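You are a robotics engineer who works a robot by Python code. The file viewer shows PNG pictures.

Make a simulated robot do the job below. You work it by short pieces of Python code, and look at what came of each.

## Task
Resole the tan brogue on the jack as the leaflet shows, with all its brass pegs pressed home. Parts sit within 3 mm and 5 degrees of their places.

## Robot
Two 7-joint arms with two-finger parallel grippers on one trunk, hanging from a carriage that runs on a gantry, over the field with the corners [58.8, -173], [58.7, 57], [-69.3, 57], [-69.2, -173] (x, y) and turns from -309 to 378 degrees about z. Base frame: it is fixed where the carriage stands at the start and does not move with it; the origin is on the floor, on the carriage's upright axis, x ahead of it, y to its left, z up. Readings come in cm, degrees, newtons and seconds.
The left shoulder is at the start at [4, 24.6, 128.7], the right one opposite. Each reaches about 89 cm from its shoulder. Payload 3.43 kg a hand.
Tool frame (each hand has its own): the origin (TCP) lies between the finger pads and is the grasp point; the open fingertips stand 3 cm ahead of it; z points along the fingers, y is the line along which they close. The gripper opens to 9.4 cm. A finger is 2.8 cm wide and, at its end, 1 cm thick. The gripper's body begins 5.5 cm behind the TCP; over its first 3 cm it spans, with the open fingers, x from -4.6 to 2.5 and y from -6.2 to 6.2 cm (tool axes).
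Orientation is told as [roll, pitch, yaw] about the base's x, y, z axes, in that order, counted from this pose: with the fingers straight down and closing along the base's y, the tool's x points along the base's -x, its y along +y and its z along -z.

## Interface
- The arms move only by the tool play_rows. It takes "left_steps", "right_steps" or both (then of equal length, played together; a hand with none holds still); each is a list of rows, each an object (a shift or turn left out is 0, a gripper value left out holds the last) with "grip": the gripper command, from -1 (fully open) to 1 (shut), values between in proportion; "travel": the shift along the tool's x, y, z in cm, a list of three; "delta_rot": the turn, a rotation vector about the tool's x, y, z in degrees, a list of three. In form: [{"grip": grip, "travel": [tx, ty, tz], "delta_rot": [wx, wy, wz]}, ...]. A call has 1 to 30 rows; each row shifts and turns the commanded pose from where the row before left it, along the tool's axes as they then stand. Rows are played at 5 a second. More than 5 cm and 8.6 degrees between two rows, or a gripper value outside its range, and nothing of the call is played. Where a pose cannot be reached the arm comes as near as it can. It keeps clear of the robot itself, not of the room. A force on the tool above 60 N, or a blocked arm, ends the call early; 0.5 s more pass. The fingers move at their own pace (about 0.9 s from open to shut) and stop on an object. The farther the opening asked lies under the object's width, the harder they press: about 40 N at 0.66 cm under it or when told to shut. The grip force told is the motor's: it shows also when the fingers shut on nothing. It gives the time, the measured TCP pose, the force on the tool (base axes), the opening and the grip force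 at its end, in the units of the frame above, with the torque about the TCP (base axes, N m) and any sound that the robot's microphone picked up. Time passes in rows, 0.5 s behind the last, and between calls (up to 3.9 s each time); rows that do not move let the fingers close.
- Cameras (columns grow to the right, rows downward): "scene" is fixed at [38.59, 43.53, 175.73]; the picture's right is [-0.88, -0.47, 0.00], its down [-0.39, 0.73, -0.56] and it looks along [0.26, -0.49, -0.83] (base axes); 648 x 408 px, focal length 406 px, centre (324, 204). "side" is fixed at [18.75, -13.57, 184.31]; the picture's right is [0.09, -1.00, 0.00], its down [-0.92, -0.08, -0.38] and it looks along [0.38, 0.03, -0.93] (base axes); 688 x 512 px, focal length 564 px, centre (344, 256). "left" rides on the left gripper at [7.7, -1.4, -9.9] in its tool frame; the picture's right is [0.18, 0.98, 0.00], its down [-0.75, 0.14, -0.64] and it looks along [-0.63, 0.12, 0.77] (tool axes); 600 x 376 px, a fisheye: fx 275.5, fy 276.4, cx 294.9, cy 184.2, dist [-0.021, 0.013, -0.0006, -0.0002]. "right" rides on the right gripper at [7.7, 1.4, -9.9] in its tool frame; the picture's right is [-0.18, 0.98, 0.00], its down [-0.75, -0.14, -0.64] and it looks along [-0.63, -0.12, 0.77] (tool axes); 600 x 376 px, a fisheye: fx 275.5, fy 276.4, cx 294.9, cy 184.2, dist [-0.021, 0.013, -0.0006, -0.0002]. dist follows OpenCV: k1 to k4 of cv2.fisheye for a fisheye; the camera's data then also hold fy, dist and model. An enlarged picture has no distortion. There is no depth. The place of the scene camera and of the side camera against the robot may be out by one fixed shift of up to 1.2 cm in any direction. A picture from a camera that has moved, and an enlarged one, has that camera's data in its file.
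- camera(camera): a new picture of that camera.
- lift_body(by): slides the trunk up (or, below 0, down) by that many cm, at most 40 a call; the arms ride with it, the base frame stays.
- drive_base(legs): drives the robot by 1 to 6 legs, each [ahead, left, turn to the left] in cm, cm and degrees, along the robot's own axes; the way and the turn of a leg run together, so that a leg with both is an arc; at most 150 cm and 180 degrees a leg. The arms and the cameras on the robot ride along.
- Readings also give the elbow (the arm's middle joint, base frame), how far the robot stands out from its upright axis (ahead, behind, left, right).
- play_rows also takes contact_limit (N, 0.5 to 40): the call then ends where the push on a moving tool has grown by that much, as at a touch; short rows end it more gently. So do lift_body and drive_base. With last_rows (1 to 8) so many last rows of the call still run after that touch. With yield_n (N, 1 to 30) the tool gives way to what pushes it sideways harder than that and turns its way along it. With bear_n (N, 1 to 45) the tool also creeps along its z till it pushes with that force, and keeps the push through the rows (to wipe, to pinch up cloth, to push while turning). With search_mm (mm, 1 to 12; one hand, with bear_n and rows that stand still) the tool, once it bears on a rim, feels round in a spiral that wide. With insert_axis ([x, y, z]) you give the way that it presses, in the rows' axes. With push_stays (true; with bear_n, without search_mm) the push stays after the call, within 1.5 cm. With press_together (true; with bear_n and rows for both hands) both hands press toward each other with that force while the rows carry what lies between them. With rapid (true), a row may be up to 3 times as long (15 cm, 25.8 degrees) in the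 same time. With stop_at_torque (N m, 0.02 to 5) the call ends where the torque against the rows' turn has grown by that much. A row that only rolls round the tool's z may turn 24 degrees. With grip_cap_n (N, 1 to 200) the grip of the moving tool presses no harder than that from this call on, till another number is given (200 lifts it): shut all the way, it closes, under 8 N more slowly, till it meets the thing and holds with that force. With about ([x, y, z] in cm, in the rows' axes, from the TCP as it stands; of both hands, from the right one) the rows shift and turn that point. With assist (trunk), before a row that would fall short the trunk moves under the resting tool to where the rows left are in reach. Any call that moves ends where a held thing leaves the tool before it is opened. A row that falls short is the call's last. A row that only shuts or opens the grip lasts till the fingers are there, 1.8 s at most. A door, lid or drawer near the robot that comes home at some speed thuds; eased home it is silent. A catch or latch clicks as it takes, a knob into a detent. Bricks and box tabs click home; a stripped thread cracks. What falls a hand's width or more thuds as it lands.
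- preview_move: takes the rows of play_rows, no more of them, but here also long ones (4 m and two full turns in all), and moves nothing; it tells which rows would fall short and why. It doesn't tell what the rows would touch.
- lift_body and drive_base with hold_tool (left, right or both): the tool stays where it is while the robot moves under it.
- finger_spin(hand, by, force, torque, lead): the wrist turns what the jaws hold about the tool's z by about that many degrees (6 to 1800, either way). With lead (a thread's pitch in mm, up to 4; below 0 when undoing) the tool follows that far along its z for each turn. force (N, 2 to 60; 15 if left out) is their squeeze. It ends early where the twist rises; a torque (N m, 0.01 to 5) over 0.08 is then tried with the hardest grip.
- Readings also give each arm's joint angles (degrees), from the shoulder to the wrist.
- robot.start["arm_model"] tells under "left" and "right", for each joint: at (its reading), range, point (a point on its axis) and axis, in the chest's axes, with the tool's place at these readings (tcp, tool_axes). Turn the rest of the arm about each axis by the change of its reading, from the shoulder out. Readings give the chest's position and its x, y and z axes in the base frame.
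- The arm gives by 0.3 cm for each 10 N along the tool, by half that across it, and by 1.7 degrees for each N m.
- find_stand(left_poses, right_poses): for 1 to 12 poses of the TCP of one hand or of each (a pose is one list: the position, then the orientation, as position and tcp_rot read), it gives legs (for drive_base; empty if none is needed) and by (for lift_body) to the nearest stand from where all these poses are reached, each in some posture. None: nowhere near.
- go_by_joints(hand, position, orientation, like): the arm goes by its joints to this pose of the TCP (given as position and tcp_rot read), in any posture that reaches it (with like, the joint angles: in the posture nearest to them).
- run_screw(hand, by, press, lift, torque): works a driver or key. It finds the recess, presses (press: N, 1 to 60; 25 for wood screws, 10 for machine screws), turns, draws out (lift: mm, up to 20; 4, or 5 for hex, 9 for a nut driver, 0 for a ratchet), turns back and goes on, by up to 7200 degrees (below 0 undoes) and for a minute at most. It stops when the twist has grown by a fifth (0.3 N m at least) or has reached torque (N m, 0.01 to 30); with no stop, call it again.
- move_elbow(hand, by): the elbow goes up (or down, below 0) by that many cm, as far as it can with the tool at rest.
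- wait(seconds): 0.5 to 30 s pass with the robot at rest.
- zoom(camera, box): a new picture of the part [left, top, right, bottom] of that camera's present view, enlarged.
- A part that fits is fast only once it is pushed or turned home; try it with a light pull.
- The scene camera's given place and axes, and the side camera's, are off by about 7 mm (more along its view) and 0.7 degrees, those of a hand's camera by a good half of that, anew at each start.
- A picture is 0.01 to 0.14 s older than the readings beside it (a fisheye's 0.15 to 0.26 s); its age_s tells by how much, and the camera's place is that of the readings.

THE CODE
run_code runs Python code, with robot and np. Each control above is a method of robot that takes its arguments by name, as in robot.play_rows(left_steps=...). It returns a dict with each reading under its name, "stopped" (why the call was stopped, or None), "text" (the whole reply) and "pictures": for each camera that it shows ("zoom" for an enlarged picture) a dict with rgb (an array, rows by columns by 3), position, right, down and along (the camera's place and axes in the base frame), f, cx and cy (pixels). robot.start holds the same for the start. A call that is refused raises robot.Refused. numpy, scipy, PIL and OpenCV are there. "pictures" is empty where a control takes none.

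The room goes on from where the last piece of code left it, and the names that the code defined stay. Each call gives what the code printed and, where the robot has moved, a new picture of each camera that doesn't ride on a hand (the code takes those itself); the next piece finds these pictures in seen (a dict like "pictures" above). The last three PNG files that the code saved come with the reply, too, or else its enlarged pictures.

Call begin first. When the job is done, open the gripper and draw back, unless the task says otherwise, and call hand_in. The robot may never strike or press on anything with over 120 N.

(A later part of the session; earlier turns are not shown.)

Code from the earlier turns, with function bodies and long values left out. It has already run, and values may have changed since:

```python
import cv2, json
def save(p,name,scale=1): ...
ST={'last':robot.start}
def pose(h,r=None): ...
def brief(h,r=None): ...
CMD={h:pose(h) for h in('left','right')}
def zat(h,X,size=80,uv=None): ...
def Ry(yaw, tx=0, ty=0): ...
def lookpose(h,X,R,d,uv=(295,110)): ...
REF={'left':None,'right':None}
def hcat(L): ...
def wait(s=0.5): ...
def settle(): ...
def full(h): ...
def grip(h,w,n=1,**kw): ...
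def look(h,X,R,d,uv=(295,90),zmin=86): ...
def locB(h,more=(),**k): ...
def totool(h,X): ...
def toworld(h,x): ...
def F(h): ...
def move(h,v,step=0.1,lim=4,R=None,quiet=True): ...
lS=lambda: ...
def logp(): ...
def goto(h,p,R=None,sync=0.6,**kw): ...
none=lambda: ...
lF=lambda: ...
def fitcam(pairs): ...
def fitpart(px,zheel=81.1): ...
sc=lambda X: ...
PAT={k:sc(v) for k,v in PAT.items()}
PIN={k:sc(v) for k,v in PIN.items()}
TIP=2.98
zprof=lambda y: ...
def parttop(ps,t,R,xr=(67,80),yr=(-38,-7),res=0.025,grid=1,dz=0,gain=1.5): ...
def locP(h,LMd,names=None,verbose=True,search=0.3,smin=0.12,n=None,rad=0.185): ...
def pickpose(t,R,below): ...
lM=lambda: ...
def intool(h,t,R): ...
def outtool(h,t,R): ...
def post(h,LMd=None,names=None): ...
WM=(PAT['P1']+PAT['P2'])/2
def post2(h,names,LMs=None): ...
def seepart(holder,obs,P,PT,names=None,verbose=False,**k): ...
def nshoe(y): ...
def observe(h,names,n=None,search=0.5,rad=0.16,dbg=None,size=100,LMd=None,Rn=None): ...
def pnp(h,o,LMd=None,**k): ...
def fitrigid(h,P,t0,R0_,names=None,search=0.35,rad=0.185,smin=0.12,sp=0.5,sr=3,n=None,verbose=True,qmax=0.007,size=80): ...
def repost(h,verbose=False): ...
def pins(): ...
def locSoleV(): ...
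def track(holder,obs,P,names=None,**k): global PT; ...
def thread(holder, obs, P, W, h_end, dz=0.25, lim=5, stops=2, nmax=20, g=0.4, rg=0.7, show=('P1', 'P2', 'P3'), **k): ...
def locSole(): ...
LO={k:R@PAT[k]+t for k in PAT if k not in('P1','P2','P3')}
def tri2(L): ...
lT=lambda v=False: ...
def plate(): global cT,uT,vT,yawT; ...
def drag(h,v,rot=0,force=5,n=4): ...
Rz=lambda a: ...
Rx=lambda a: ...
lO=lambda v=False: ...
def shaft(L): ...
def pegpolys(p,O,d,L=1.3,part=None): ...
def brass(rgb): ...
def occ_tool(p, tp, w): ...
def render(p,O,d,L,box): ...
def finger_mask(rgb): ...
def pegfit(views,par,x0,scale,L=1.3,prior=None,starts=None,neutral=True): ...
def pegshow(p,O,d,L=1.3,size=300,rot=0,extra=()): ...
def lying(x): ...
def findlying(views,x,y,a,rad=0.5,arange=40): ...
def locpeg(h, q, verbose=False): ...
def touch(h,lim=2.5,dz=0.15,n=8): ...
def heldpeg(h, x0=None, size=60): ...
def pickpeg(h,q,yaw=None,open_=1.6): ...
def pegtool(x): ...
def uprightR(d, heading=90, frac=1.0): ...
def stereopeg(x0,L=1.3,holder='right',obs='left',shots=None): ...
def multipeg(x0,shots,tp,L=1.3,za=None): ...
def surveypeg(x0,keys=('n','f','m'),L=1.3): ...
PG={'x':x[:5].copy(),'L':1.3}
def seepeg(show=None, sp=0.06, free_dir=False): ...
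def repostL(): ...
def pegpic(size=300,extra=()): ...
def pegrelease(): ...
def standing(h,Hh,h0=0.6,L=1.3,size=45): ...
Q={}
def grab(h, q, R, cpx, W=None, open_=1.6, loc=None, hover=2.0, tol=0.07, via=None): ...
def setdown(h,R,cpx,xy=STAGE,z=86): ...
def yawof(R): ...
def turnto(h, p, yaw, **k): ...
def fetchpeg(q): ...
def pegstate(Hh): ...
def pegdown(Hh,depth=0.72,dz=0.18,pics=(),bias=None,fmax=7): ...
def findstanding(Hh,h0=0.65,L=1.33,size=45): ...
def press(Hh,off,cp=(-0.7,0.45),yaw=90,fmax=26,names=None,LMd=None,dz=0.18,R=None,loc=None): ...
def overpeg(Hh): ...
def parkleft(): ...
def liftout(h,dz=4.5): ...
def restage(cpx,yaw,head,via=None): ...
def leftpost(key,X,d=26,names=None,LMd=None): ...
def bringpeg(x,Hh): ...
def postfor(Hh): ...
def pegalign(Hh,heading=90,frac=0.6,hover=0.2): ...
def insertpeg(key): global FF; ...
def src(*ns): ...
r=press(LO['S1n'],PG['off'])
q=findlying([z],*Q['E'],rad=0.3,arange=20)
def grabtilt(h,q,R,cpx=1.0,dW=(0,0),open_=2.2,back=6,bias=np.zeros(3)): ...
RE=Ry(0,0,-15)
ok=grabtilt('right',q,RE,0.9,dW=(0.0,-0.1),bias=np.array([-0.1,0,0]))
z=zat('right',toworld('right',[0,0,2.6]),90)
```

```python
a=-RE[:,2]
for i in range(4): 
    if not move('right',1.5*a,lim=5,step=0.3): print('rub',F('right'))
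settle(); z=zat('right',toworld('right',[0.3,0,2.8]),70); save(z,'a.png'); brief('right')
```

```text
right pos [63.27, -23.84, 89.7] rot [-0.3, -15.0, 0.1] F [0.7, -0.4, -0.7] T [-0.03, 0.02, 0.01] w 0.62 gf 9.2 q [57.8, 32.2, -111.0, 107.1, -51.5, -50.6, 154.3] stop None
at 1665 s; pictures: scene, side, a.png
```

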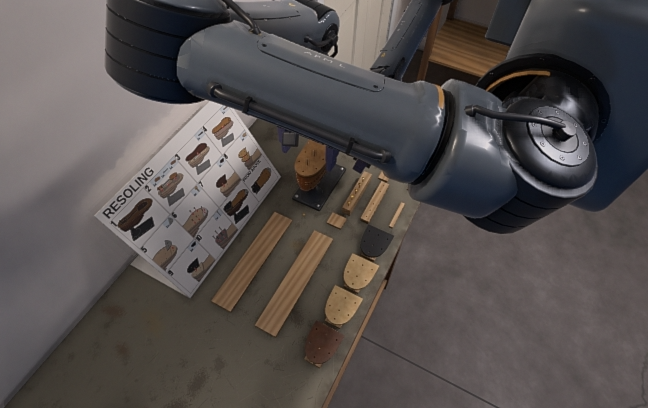

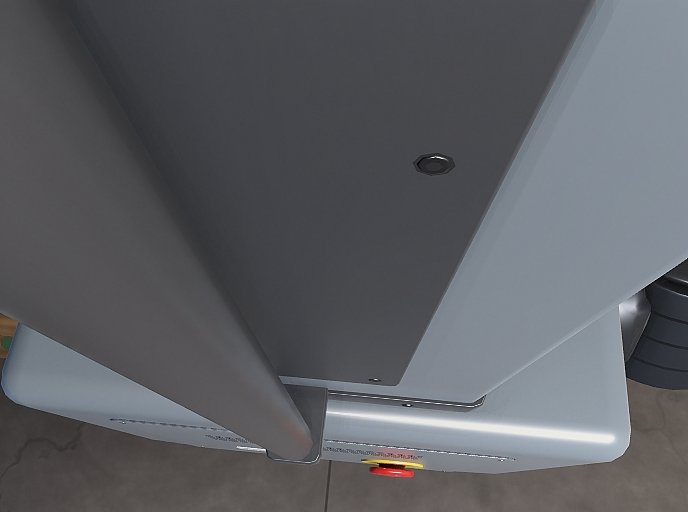

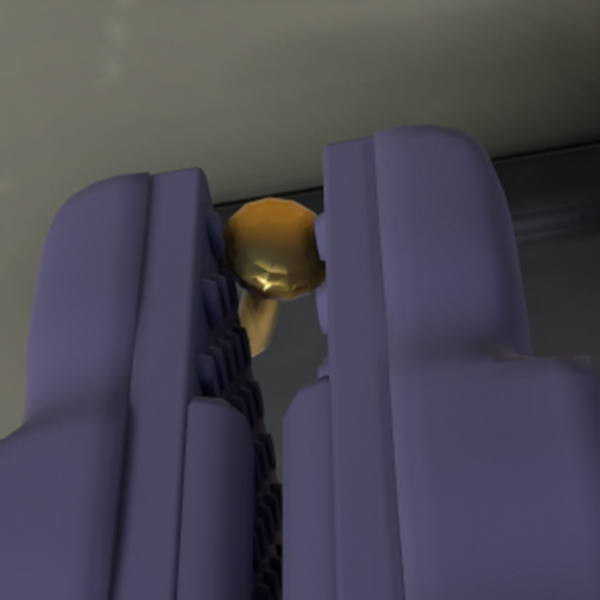

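```python
setdown('right',RE,0.9,xy=(52.0,-25.9),z=87)
goto('right',[52.5,-26,88],Ry(20)); settle(); REF['right']=None
z=zat('right',np.r_[52.4,-26.1,80.3],80); q=findlying([z],52.0,-25.9,335,rad=0.8,arange=60); save(pegshow(z,*lying(q),size=300),'a.png'); save(full('right'),'b.png')
```

```text
right width 1.72 gf 0.1 F [0.1, 0.4, -0.5]
peg at [ 52.228 -26.079 340.36 ] score 0.442
at 1680 s; pictures: scene, side, a.png, b.png
```

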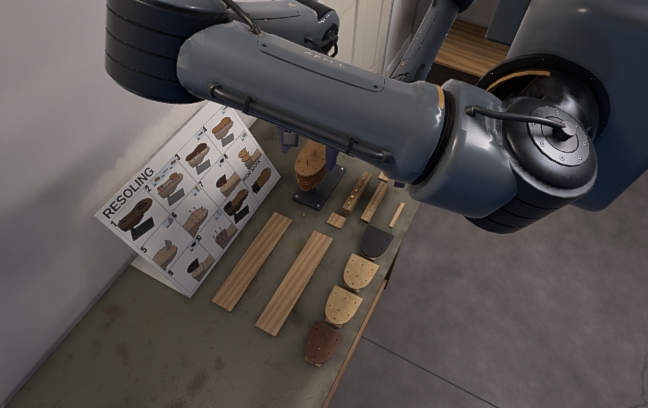

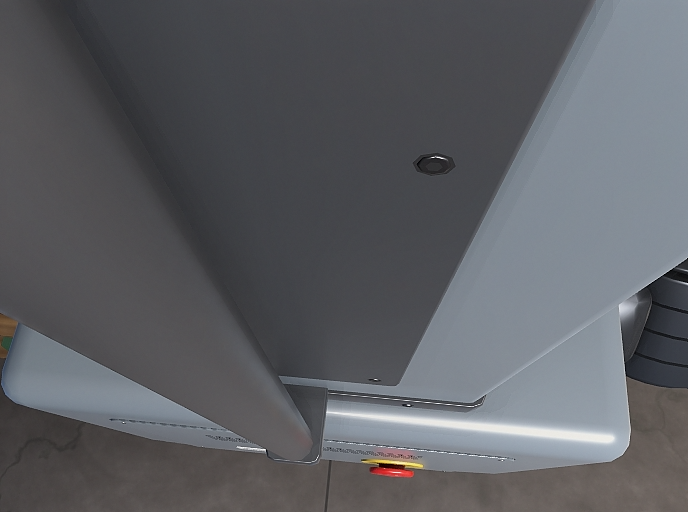

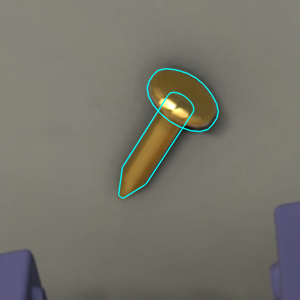

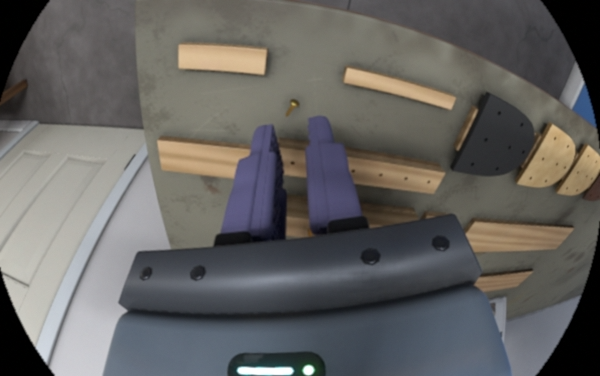

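```python
x,s,im=fetchpeg(q); print(x,s)
if s>0.2:
    im2=bringpeg(x,LO['S2f']); o=postfor(LO['S2f']); print(list(o)); save(hcat([cv2.resize(im,(240,240)),im2]),'a.png'); save(full('left'),'b.png')
else: save(im,'a.png')
```

```text
right width 1.63 gf 0.0 F [0.3, -0.2, -0.3]
peg at [ 52.204 -26.023 341.262] score 0.488
align 6 err [ 0.068 -0.008  0.034] [ 0.02  0.   -0.01] F [-0.3  0.2  0.1]
head in tool [1.    0.078 2.627] tip z 80.0
right width 0.59 gf 20.9 F [-0.6, -0.1, -0.2]
held [ 0.96  2.62 16.76 -5.66] 0.43 w 0.61 0.61 gf 8.8
[ 0.964  2.618 16.755 -5.656] 0.42994931273429393
peg in tool [ 1.01  2.58 14.69 -0.73 -0.05] hand bias [ 0.05 -0.01  0.03] score 0.51
['S2f', 'S2n', 'P3']
at 1731 s; pictures: scene, side, a.png, b.png
```

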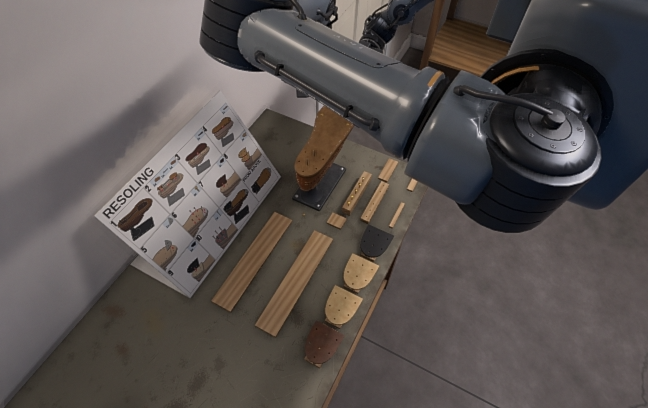

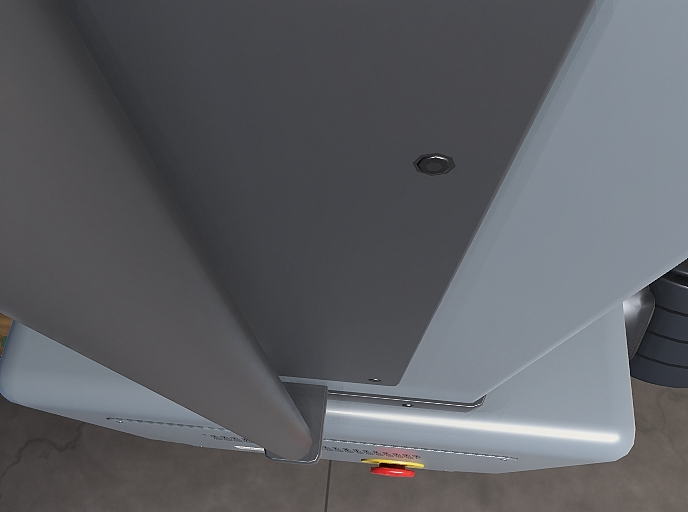

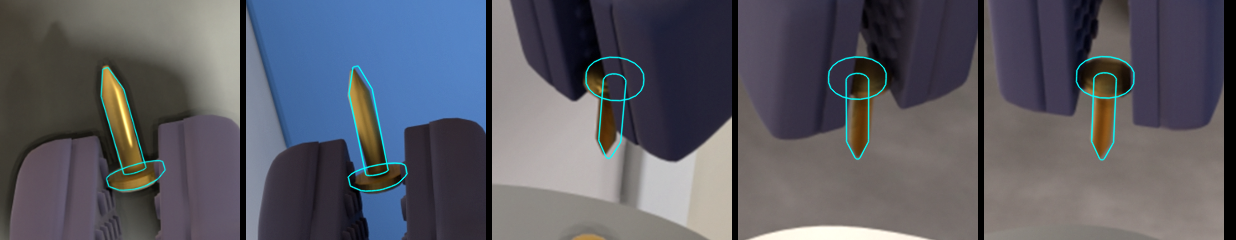

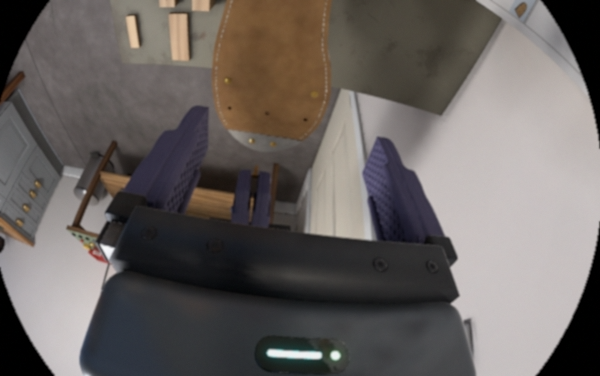

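```python
ok,ims=insertpeg('S2f'); print(ok); save(hcat(ims),'a.png')
```

```text
align 1 err [-0.019  0.001 -0.047] [-0.13  0.18 -0.1 ] F [-0.1 -0.9  0.1]
score 0.16 [ 0.03  0.03 -0.04]
down: [0.04, -0.01, 0.02] F-0 [0.08, 0.06, -0.07] F0 [-0.05, 0.03, -0.27] F0 [0.01, 0.04, -0.38] F3 [0.01, 0.04, -0.52] F3 [0.06, -0.09, -0.74] F4
right width 1.54 gf 0.0 F [-0.7, 0.2, -0.7]
right width 4.03 gf 0.1 F [0.6, -0.2, -0.7]
head offset [ 0.03 -0.07  0.71] score 0.67
True
at 1757 s; pictures: scene, side, a.png
```

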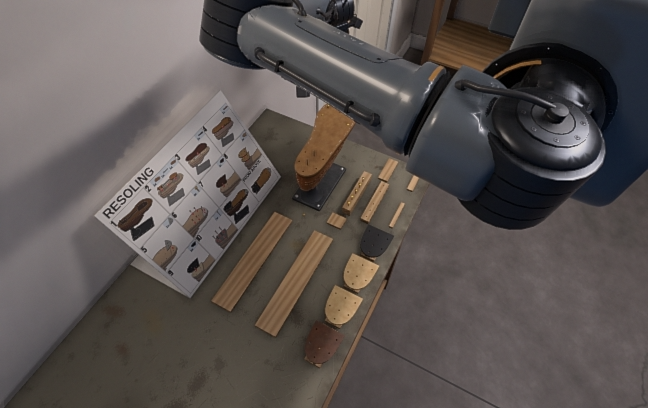

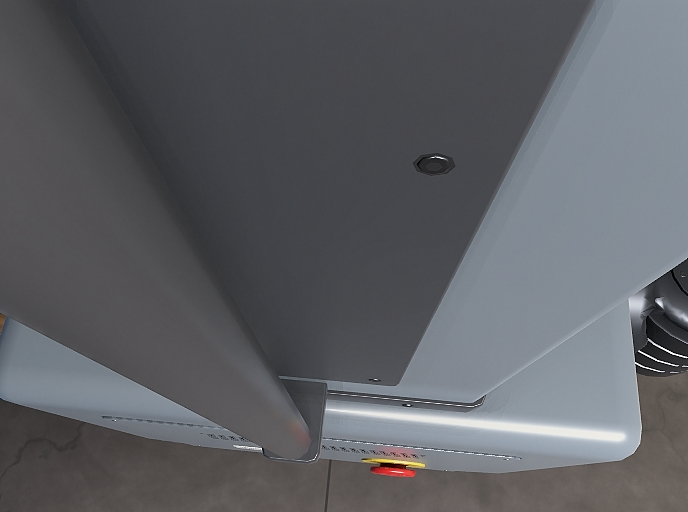

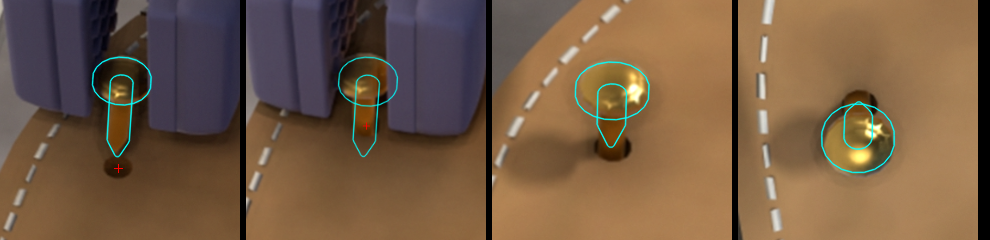

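```python
r=press(LO['S2f'],PG['off']); print(r)
save(pegstate(LO['S2f']),'a.png')
goto('right',CMD['right'][0]+[0,0,3]); goto('right',[62,-36,106],Ry(90))
goto('left',[72,2,110],Ry(270,0,-10)); 
look('left',np.array([72.3,-7,80.3]),Ry(270,0,-10),27,uv=(295,130))
print(pose('left')[0]); save(full('left'),'b.png'); z=zat('left',np.array([72.3,-7,80.3]),80); save(z,'c.png')
```

```text
right width 0.0 gf 19.4 F [0.5, 0.6, 0.7]
  >> ['heard: snap']
press (height:N) 0.99:2 0.90:4 0.81:6 0.75:8 0.71:11 0.62:13 0.32:10 0.23:11 0.17:16 0.17:18 0.16:24 0.16:29 xy [ 0.18 -0.07] F [-3.8 -1.7 29.1] snap True
(True, np.float64(0.16347188119858913))
[71.21  0.01 92.51]
at 1795 s; pictures: scene, side, a.png, b.png, c.png
```

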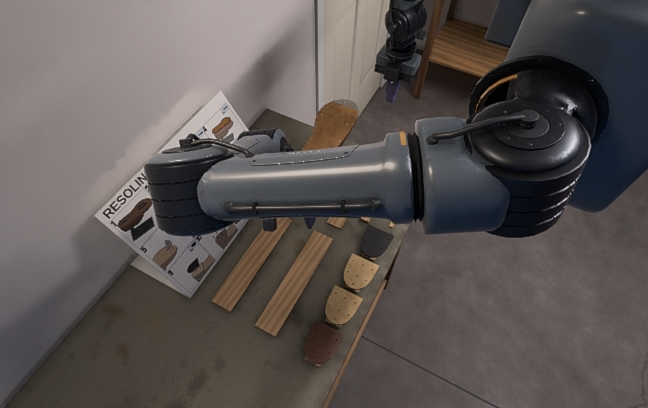

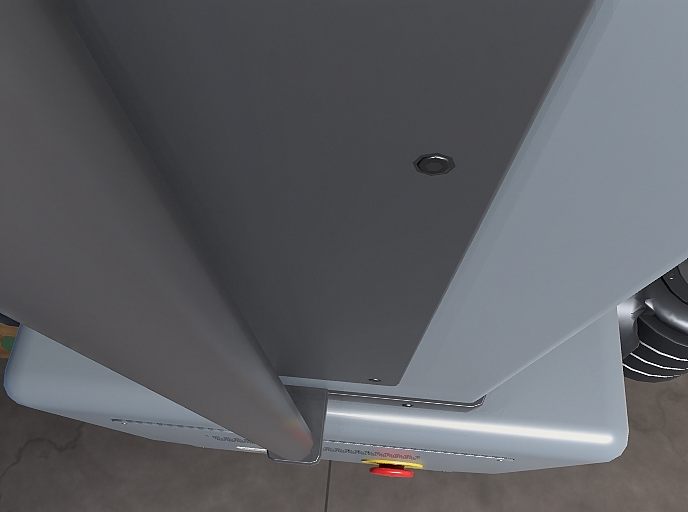

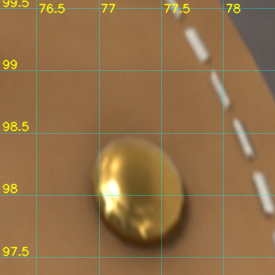

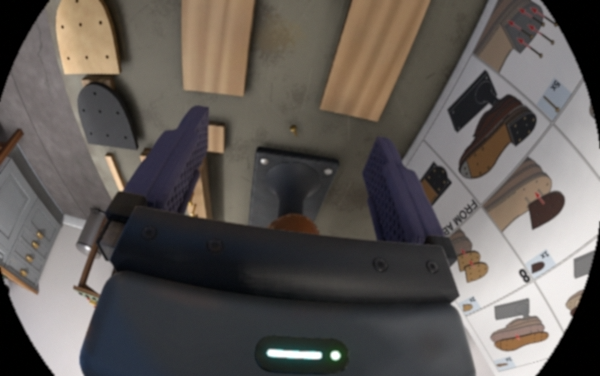

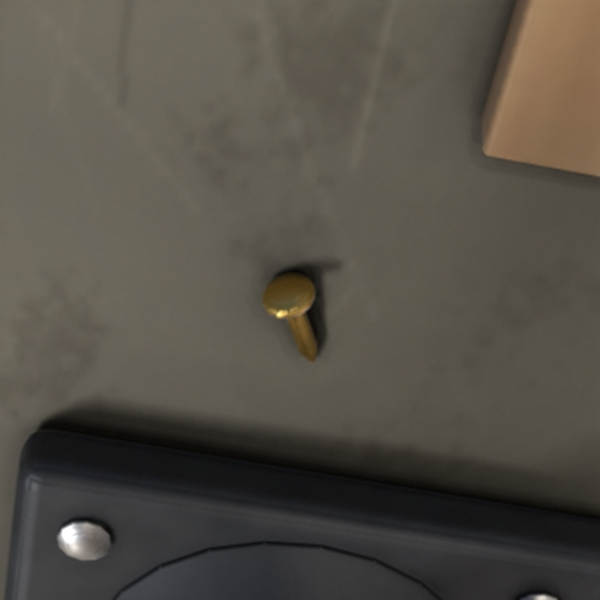

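```python
REF['left']=None; z=zat('left',np.array([72.2,-7,80.3]),60); q=findlying([z],72.2,-6.6,280,rad=0.8,arange=40); Q['F']=q; im0=pegshow(z,*lying(q),size=300)
RF=Ry(275,0,-30)
grip('left',2.2,n=2,grip_cap_n=200)
O,d=lying(q); cp=np.array([1.0,0,TIP]); a=-RF[:,2]
goto('left',np.r_[O[:2],80.15]+7*a-RF@cp,RF,step=1.2,contact_limit=4); settle()
z=zat('left',O+0.6*d,60); q2=findlying([z],*q,rad=0.4,arange=20); 
save(hcat([im0,pegshow(z,*lying(q2),size=300)]),'a.png'); save(full('left'),'b.png'); brief('left')
```

```text
peg at [ 72.115  -6.724 294.329] score 0.407
left width 2.18 gf 0.0 F [-0.1, -0.4, -0.6]
peg at [ 72.122  -6.545 293.671] score 0.418
left pos [71.77, -2.45, 89.16] rot [-0.1, -30.0, -84.5] F [-0.2, -0.2, 0.2] T [0.01, 0.04, -0.02] w 2.18 gf 0.0 q [68.5, 32.8, -122.4, 90.5, -19.7, -2.4, 56.4] stop None
at 1799 s; pictures: scene, side, a.png, b.png
```

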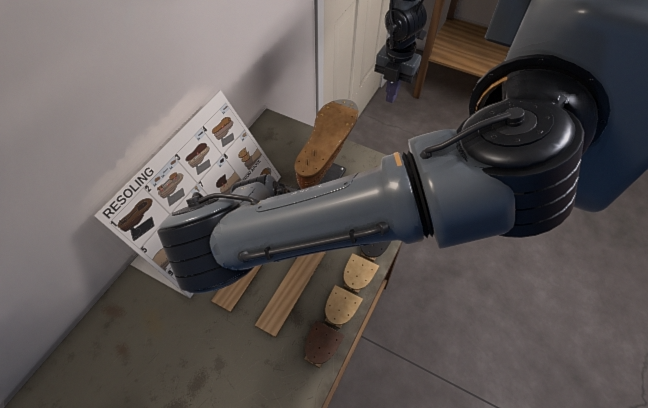

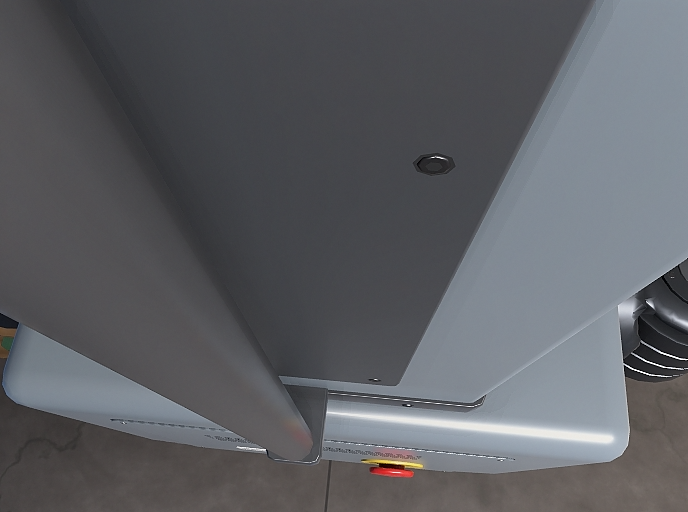

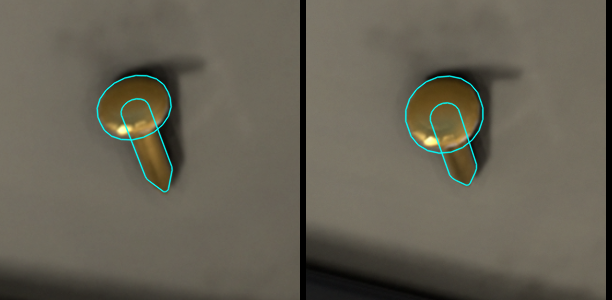

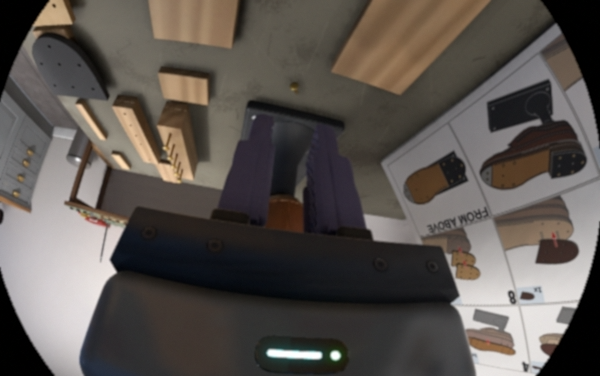

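```python
RF=Ry(285,0,-30); a=-RF[:,2]; q=np.array([72.12,-6.63,294]); O,d=lying(q); cp=np.array([0.9,0,TIP])
W=np.r_[O[:2],80.0+(RF@(cp-[1.3,0,TIP]))[2]]; print(W)
goto('left',W+4*a-RF@cp,RF,step=0.8,contact_limit=3); r=goto('left',W+0.7*a-RF@cp,RF,step=0.5,contact_limit=3)
for i in range(8):
    settle(); X=toworld('left',cp); s=(X[2]-W[2])/a[2]; e=W+s*a-X
    if not move('left',0.5*e-0.15*a,lim=2.5,step=0.08): break
settle(); print('down at',toworld('left',cp).round(2),F('left'))
z=zat('left',O,60); q2=findlying([z],*q,rad=0.4,arange=20); print('head in tool',totool('left',lying(q2)[0]).round(2))
save(hcat([z['rgb'],pegshow(z,*lying(q2),size=600)]),'a.png')
```

```text
[72.12 -6.63 80.2 ]
down at [72.15 -6.56 80.34] [-0.3  0.8 -0.1]
peg at [ 72.104  -6.66  293.9  ] score 0.352
head in tool [ 0.82 -0.07  3.01]
at 1813 s; pictures: scene, side, a.png
```

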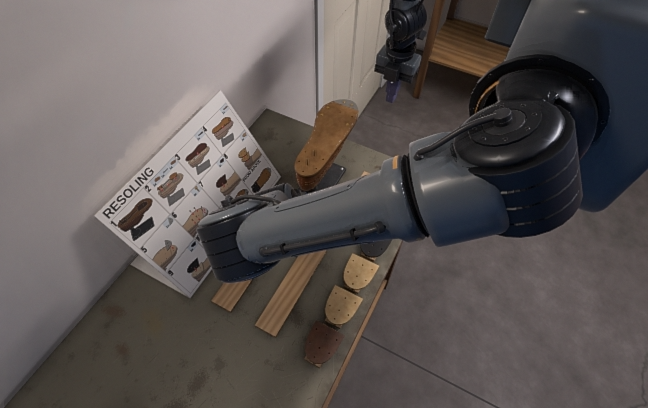

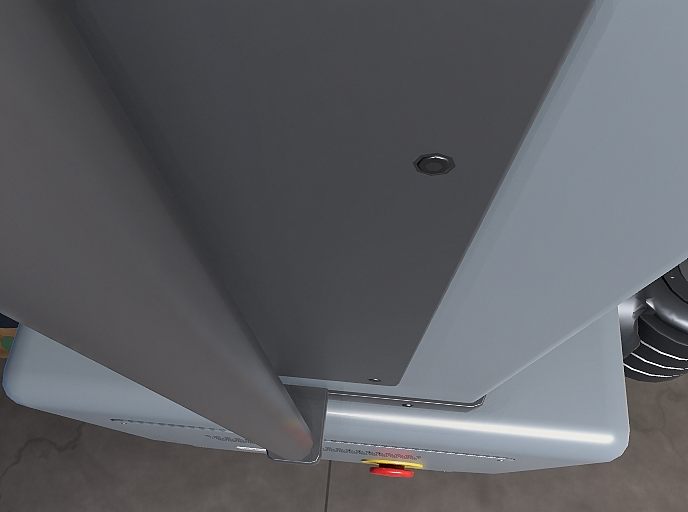

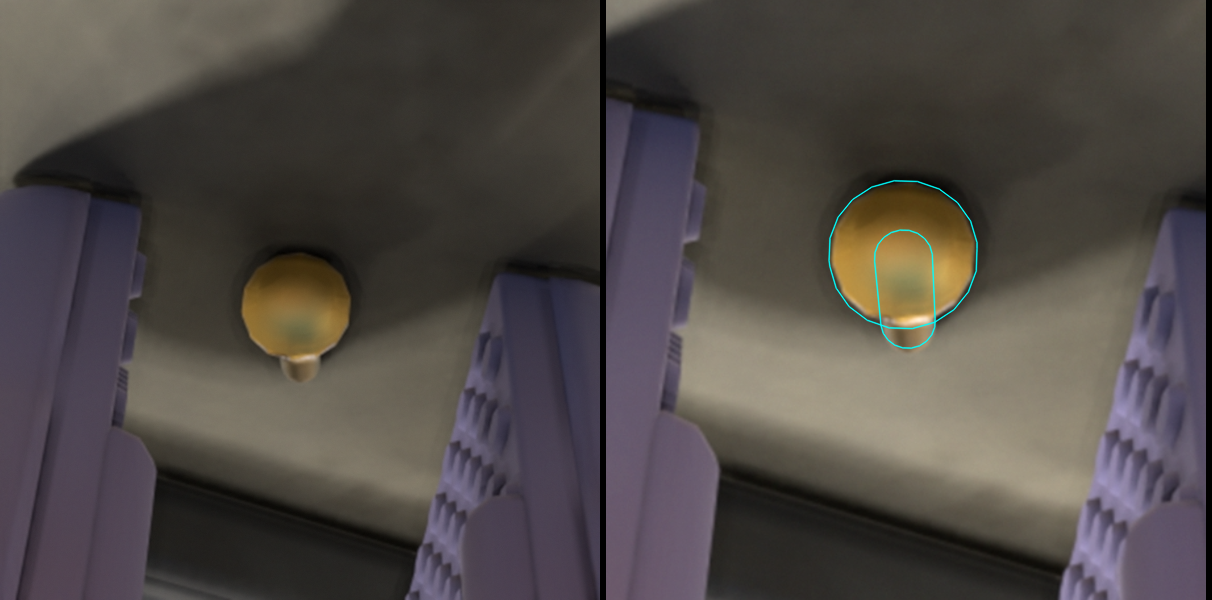

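```python
hd=np.array([np.cos(np.radians(285)),np.sin(np.radians(285)),0])
move('left',0.42*hd+[0,0,0.12],lim=3); touch('left',dz=0.1,n=5); settle()
z=zat('left',O,60); q2=findlying([z],*q2,rad=0.2,arange=20); print('head in tool',totool('left',lying(q2)[0]).round(2))
grip('left',0,n=1,grip_cap_n=6); settle(); move('left',[0,0,0.35],lim=None,step=0.15); settle(); brief('left')
z2=zat('left',toworld('left',[1.1,0,2.8]),60); save(hcat([z['rgb'],z2['rgb']]),'a.png')
```

```text
peg at [ 71.905  -6.587 293.789] score 0.336
head in tool [ 1.21 -0.05  2.67]
left width 0.58 gf 39.9 F [-0.2, 0.5, 0.7]
left pos [72.14, -6.32, 83.73] rot [0.0, -29.9, -75.0] F [0.9, 0.2, -0.2] T [0.0, -0.04, -0.02] w 0.63 gf 8.7 q [59.3, 24.8, -119.8, 79.8, -15.0, -7.6, 62.1] stop None
at 1823 s; pictures: scene, side, a.png
```

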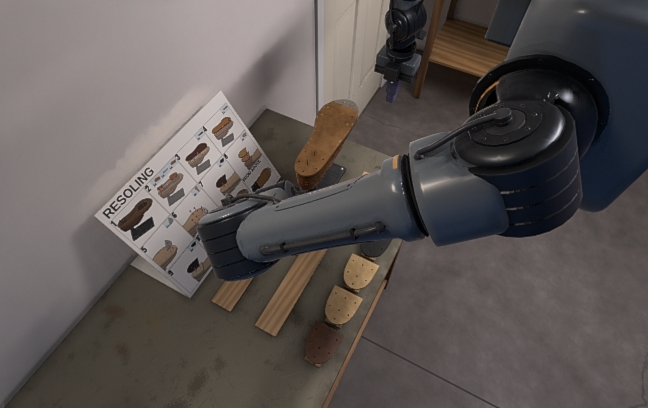

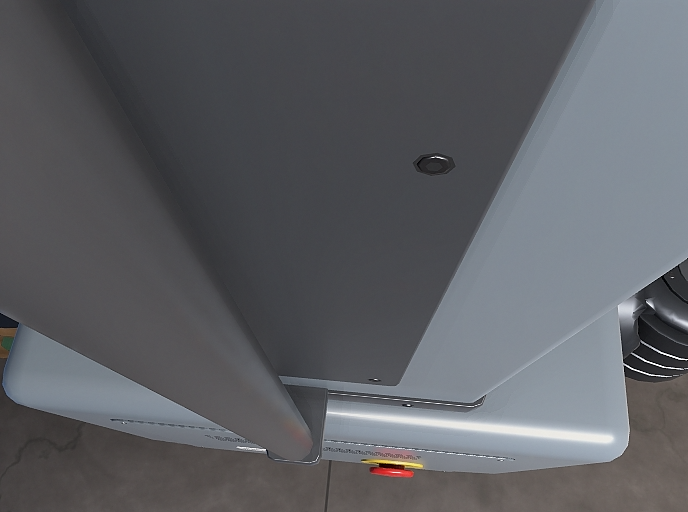

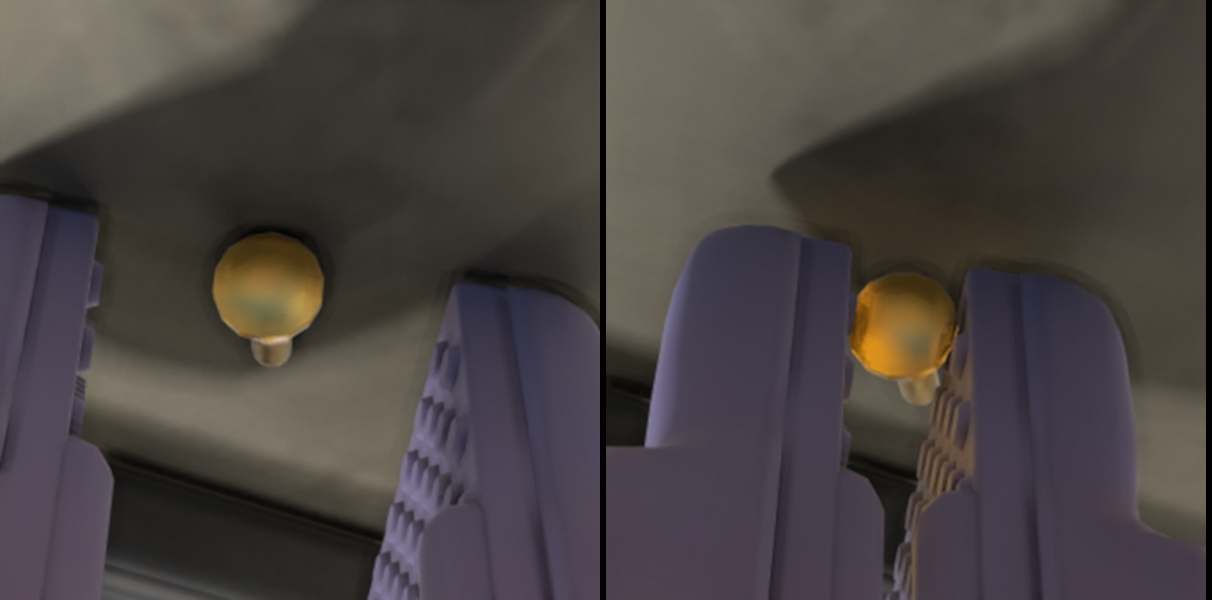

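```python
goto('left',CMD['left'][0]+3.2*a,step=0.5); brief('left')
R2=Ry(268,0,-30); cp=np.array([1.2,0,TIP]); S2=np.array([58.7,-3.0])
goto('left',np.r_[S2,83.2]-R2@cp,R2,step=1.2,contact_limit=4); goto('left',np.r_[S2,80.8]-R2@cp,R2,step=0.6,contact_limit=3); touch('left',dz=0.15,n=8); brief('left')
grip('left',1.7,n=2,grip_cap_n=200); wait(0.5); goto('left',CMD['left'][0]+[0,0,4],step=0.8); settle(); REF['left']=None
z=zat('left',np.r_[S2,80.3],80); q=findlying([z],*S2,277,rad=0.8,arange=40); save(pegshow(z,*lying(q),size=300),'a.png')
goto('left',[62,14,108],Ry(270))
```

```text
left pos [71.61, -4.58, 86.3] rot [0.0, -29.9, -75.0] F [0.5, -0.3, 0.2] T [-0.01, -0.01, 0.01] w 0.63 gf 8.6 q [62.1, 29.8, -119.3, 87.2, -16.7, -9.5, 62.1] stop None
left pos [58.78, -2.46, 83.22] rot [0.5, -30.1, -92.5] F [0.5, 0.2, 1.5] T [-0.02, 0.0, 0.02] w 0.63 gf 9.0 q [56.0, 34.9, -124.7, 96.0, -12.2, -11.8, 42.5] stop stopped in row 2 (left hand): the force on the tool changed by as much as was asked; the commanded pose now lies on the row's line, as far along as the tool got
left width 1.7 gf 0.0 F [-0.7, 0.0, 0.3]
peg at [ 58.668  -2.968 285.065] score 0.447
at 1843 s; pictures: scene, side, a.png
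```

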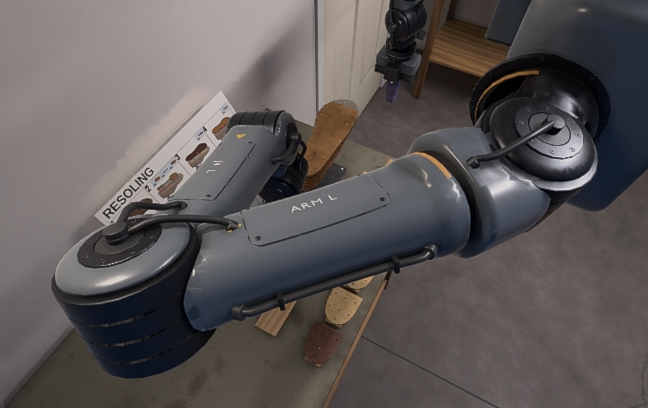

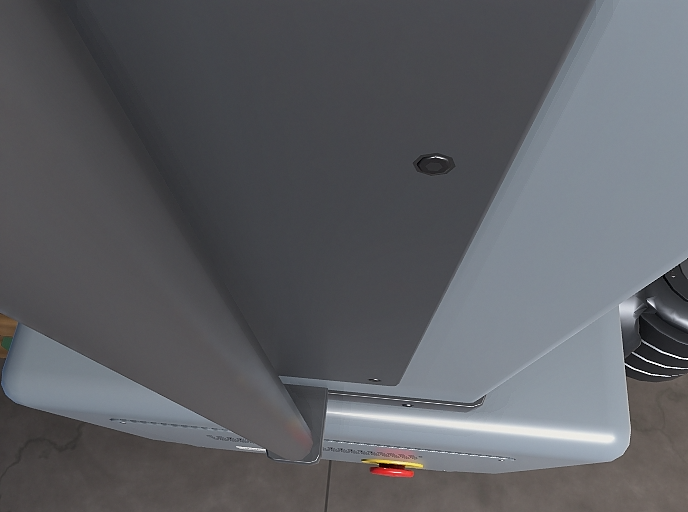

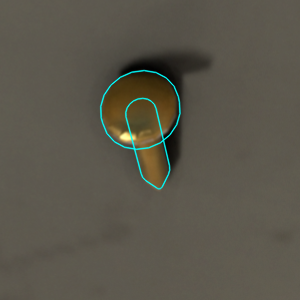

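```python
goto('left',[62,22,108],Ry(270))
goto('right',[58.5,-6,98],Ry(100))
x,s,im=fetchpeg(q); print(x,s)
if s>0.2:
    goto('right',CMD['right'][0]+[0,0,8],step=1.5); goto('right',[57,-25,96],Ry(90),step=2); goto('right',[57,-25,92],Ry(90),step=2)
    im2=bringpeg(x,LO['S2n']); o=postfor(LO['S2n']); print(list(o)); save(hcat([cv2.resize(im,(240,240)),im2]),'a.png'); save(full('left'),'b.png')
else: save(im,'a.png')
```

```text
right width 1.61 gf 0.1 F [0.0, 1.0, 0.3]
peg at [ 58.729  -2.951 285.403] score 0.476
align 4 err [0.012 0.007 0.008] [-0.04 -0.05  0.04] F [ 0.   0.9 -0.4]
head in tool [0.983 0.108 2.639] tip z 80.01
right width 0.62 gf 8.8 F [0.3, -0.4, -0.2]
held [  0.98   2.62  15.06 -10.99] 0.37 w 0.62 0.62 gf 9.3
[  0.982   2.617  15.064 -10.986] 0.37174907539843105
peg in tool [ 1.12  2.44 13.69 -5.78 -0.01] hand bias [-0.01  0.    0.02] score 0.47
['S2n', 'P3']
at 1898 s; pictures: scene, side, a.png, b.png
```

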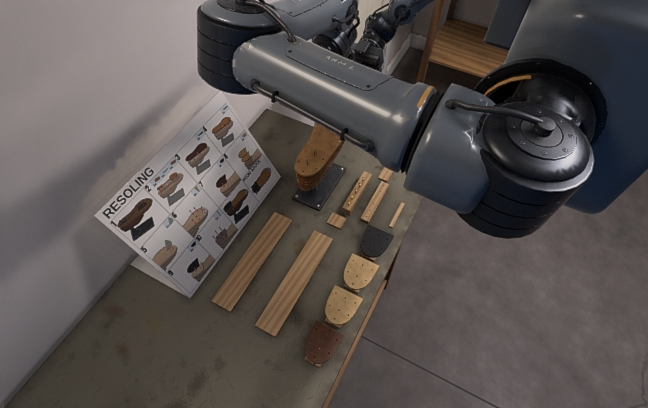

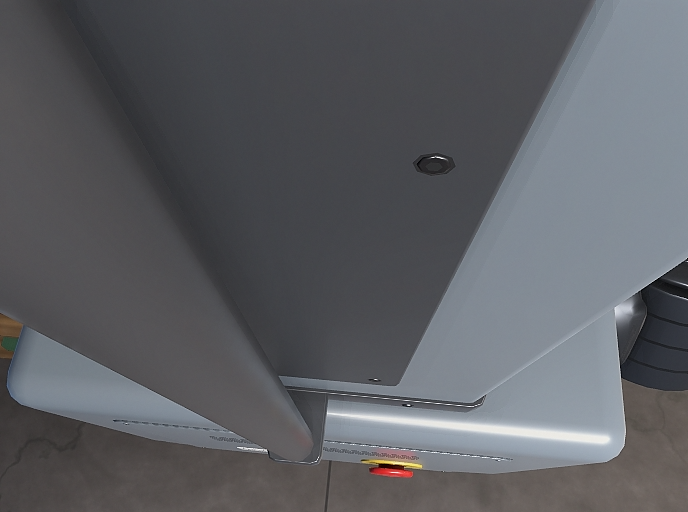

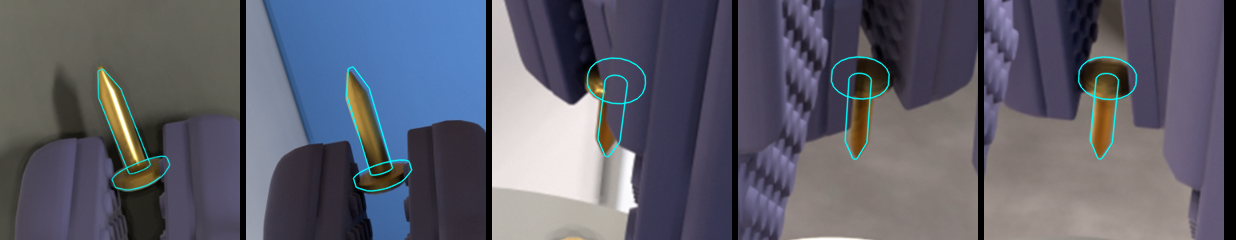

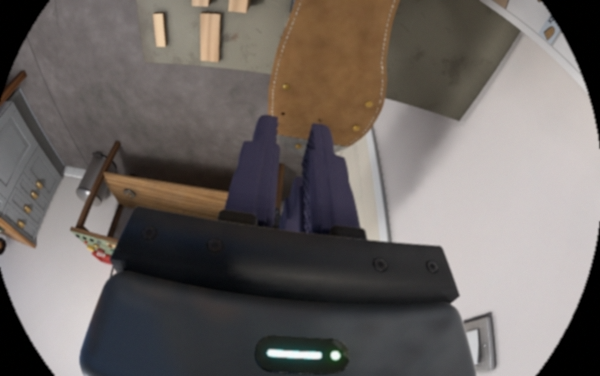

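```python
grip('left',9.4,n=3); settle(); print(list(postfor(LO['S2n'])))
ok,ims=insertpeg('S2n'); print(ok); save(hcat(ims),'a.png')
```

```text
left width 9.42 gf 0.1 F [-0.7, 0.0, 0.5]
['S2n', 'P3']
align 7 err [ 0.024 -0.014  0.035] [-0.09  0.23 -0.2 ] F [ 0.2 -0.9  0.2]
score 0.28 [ 0.06  0.02 -0.04]
down: [-0.15, 0.03, -0.02] F0 [0.02, -0.04, -0.03] F-1 [0.13, 0.06, -0.16] F0 [0.09, 0.01, -0.39] F2 [-0.09, 0.24, -0.48] F3 [-0.08, -0.07, -0.53] F3 [0.19, 0.08, -0.74] F5
right width 1.55 gf 0.1 F [0.1, 0.4, 0.2]
right width 4.02 gf 0.1 F [0.7, 0.1, 0.0]
head offset [0.13 0.04 0.82] score 0.68
True
at 1938 s; pictures: scene, side, a.png
```

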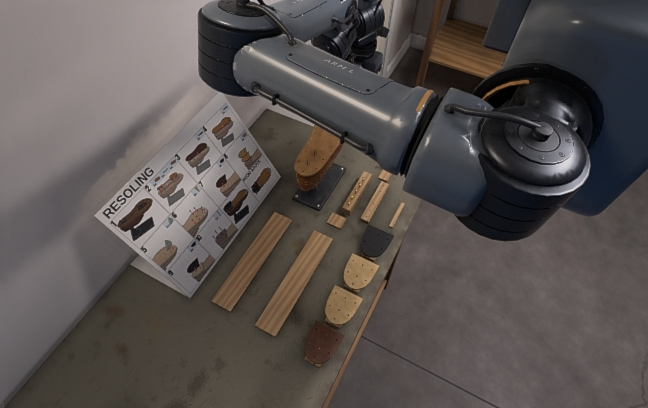

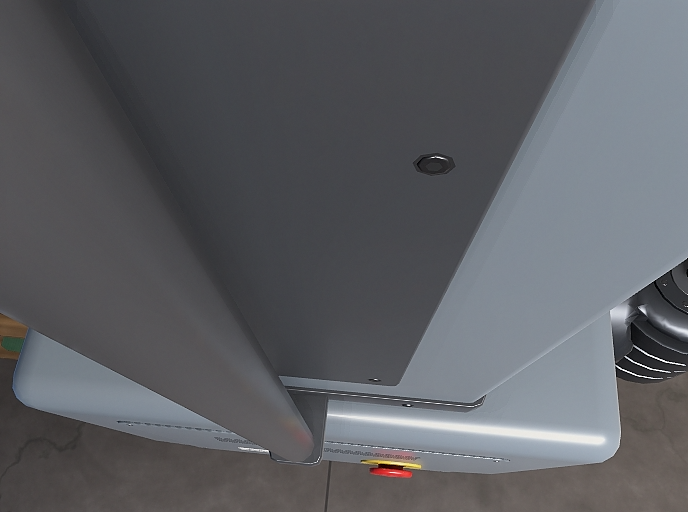

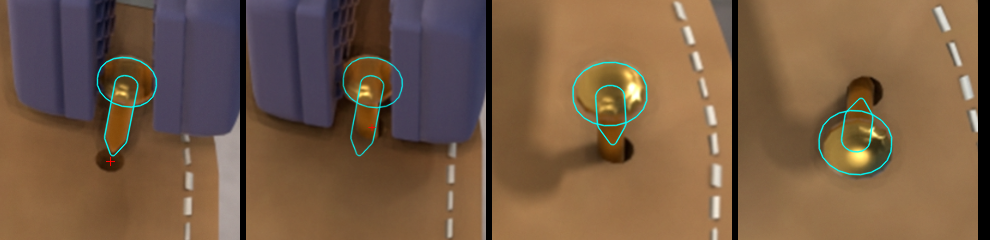

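```python
r=press(LO['S2n'],PG['off']); print(r)
goto('right',CMD['right'][0]+[0,0,3]); goto('right',[66,-44,108],Ry(90)); grip('right',9.4,n=3,grip_cap_n=200)
goto('left',lookpose('left',[73.5,-30,98],Ry(270,0,-15),22,(295,120)),Ry(270,0,-15)); settle()
save(zat('left',np.array([73.5,-30.5,98]),150),'a.png')
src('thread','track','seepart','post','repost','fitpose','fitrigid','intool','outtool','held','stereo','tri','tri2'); print(PAT); print(PIN,WM)
```

```text
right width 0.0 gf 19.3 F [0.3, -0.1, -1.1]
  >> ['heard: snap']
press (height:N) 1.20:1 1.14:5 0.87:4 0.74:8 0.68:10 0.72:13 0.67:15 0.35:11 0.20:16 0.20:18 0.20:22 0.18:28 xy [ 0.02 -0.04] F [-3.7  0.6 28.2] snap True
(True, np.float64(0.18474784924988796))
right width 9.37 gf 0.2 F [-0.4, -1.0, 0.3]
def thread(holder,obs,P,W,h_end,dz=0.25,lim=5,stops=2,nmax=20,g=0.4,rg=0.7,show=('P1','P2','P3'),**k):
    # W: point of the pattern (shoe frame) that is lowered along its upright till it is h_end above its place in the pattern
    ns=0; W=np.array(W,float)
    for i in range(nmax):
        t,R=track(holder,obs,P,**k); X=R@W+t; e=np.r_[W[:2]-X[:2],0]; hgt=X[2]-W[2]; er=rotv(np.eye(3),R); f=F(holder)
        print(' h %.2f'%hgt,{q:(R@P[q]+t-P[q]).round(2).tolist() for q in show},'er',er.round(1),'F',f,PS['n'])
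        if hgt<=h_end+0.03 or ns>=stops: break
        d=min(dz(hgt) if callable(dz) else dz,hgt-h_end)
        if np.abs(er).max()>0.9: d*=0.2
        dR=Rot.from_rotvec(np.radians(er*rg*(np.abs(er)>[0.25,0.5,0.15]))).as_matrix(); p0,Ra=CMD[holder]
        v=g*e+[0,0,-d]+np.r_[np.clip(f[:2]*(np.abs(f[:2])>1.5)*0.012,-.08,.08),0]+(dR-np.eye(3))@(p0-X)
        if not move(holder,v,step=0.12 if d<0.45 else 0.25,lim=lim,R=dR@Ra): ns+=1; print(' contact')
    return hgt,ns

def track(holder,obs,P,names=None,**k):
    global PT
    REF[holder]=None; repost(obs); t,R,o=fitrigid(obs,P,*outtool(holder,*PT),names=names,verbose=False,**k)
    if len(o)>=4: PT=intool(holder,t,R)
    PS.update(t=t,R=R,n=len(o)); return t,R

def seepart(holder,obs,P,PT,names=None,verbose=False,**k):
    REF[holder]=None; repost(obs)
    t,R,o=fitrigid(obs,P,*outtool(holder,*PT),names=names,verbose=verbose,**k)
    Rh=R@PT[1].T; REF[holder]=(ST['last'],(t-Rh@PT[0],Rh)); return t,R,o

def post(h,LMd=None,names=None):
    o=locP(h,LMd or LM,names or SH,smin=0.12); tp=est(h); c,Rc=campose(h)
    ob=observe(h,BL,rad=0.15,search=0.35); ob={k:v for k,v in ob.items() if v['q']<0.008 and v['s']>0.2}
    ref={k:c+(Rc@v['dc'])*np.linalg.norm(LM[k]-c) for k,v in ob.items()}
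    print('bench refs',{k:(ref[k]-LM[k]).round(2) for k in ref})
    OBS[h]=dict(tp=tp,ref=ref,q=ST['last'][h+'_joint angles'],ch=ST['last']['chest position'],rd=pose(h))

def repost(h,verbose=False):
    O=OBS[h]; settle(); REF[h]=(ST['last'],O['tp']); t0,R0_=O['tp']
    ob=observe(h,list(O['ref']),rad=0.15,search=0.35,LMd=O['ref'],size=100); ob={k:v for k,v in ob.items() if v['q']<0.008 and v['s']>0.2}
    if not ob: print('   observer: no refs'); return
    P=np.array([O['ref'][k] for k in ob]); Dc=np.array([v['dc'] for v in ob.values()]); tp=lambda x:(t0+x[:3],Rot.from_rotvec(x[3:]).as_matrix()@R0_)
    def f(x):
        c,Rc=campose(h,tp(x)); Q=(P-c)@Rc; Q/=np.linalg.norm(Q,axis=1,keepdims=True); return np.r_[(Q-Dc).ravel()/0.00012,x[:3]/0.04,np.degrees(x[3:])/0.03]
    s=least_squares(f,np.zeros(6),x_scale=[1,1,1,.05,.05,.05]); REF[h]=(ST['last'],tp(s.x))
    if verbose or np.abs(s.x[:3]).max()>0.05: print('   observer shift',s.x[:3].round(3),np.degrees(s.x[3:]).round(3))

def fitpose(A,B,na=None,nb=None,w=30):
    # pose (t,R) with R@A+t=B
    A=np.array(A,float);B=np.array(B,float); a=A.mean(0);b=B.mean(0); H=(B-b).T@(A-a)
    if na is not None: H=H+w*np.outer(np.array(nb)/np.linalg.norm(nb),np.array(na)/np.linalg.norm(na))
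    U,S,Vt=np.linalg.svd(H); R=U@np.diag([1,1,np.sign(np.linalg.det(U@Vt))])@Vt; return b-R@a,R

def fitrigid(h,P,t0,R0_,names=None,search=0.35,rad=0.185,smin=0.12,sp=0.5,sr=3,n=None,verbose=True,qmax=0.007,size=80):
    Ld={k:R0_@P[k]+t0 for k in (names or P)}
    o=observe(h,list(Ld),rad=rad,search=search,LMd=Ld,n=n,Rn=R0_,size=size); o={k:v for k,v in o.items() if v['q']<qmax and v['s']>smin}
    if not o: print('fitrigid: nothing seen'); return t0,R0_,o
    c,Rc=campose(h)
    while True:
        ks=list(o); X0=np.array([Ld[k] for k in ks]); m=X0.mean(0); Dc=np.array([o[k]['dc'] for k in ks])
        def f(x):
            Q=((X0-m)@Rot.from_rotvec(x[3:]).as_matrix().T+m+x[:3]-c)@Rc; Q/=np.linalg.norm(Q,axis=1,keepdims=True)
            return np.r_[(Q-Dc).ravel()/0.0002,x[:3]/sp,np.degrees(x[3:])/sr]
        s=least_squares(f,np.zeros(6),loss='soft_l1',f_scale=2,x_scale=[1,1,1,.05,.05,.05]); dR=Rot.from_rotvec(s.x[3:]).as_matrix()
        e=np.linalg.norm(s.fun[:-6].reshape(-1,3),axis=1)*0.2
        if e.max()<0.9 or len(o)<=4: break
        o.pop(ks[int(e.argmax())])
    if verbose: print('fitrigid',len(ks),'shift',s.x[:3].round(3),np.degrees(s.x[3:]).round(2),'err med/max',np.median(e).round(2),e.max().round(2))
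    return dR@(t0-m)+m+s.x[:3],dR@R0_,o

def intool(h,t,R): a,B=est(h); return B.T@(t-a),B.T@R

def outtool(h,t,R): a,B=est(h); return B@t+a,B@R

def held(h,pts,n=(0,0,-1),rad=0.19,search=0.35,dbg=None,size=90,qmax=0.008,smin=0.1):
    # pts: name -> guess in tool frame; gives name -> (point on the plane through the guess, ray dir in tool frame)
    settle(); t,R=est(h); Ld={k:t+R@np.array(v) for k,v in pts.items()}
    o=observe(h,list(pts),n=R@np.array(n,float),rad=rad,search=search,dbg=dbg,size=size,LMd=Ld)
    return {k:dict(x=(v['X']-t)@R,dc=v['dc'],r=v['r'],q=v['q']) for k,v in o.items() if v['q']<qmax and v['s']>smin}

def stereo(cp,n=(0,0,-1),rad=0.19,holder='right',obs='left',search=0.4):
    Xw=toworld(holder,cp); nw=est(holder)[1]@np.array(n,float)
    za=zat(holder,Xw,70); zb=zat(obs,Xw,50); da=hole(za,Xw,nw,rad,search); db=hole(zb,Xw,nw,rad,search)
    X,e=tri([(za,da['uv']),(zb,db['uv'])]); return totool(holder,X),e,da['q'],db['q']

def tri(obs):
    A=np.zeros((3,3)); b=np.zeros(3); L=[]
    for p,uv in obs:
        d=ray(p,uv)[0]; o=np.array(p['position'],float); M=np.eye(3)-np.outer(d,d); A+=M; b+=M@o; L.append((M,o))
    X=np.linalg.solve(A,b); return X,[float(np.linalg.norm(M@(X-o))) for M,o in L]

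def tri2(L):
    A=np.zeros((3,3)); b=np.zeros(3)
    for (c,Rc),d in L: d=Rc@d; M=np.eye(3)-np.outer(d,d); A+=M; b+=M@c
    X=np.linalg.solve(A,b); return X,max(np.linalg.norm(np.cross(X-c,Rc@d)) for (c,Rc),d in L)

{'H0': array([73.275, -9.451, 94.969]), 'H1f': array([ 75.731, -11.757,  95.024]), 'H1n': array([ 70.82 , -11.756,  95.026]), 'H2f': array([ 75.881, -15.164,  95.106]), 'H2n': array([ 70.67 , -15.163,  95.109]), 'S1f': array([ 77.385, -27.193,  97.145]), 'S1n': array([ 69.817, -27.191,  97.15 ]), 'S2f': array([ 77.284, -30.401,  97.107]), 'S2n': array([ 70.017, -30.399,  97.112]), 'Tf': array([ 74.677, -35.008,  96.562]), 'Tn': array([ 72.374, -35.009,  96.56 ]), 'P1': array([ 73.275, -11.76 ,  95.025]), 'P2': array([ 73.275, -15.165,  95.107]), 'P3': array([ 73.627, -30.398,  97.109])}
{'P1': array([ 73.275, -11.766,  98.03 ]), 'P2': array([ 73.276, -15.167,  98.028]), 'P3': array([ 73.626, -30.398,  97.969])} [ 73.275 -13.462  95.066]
at 1971 s; pictures: scene, side, a.png
```

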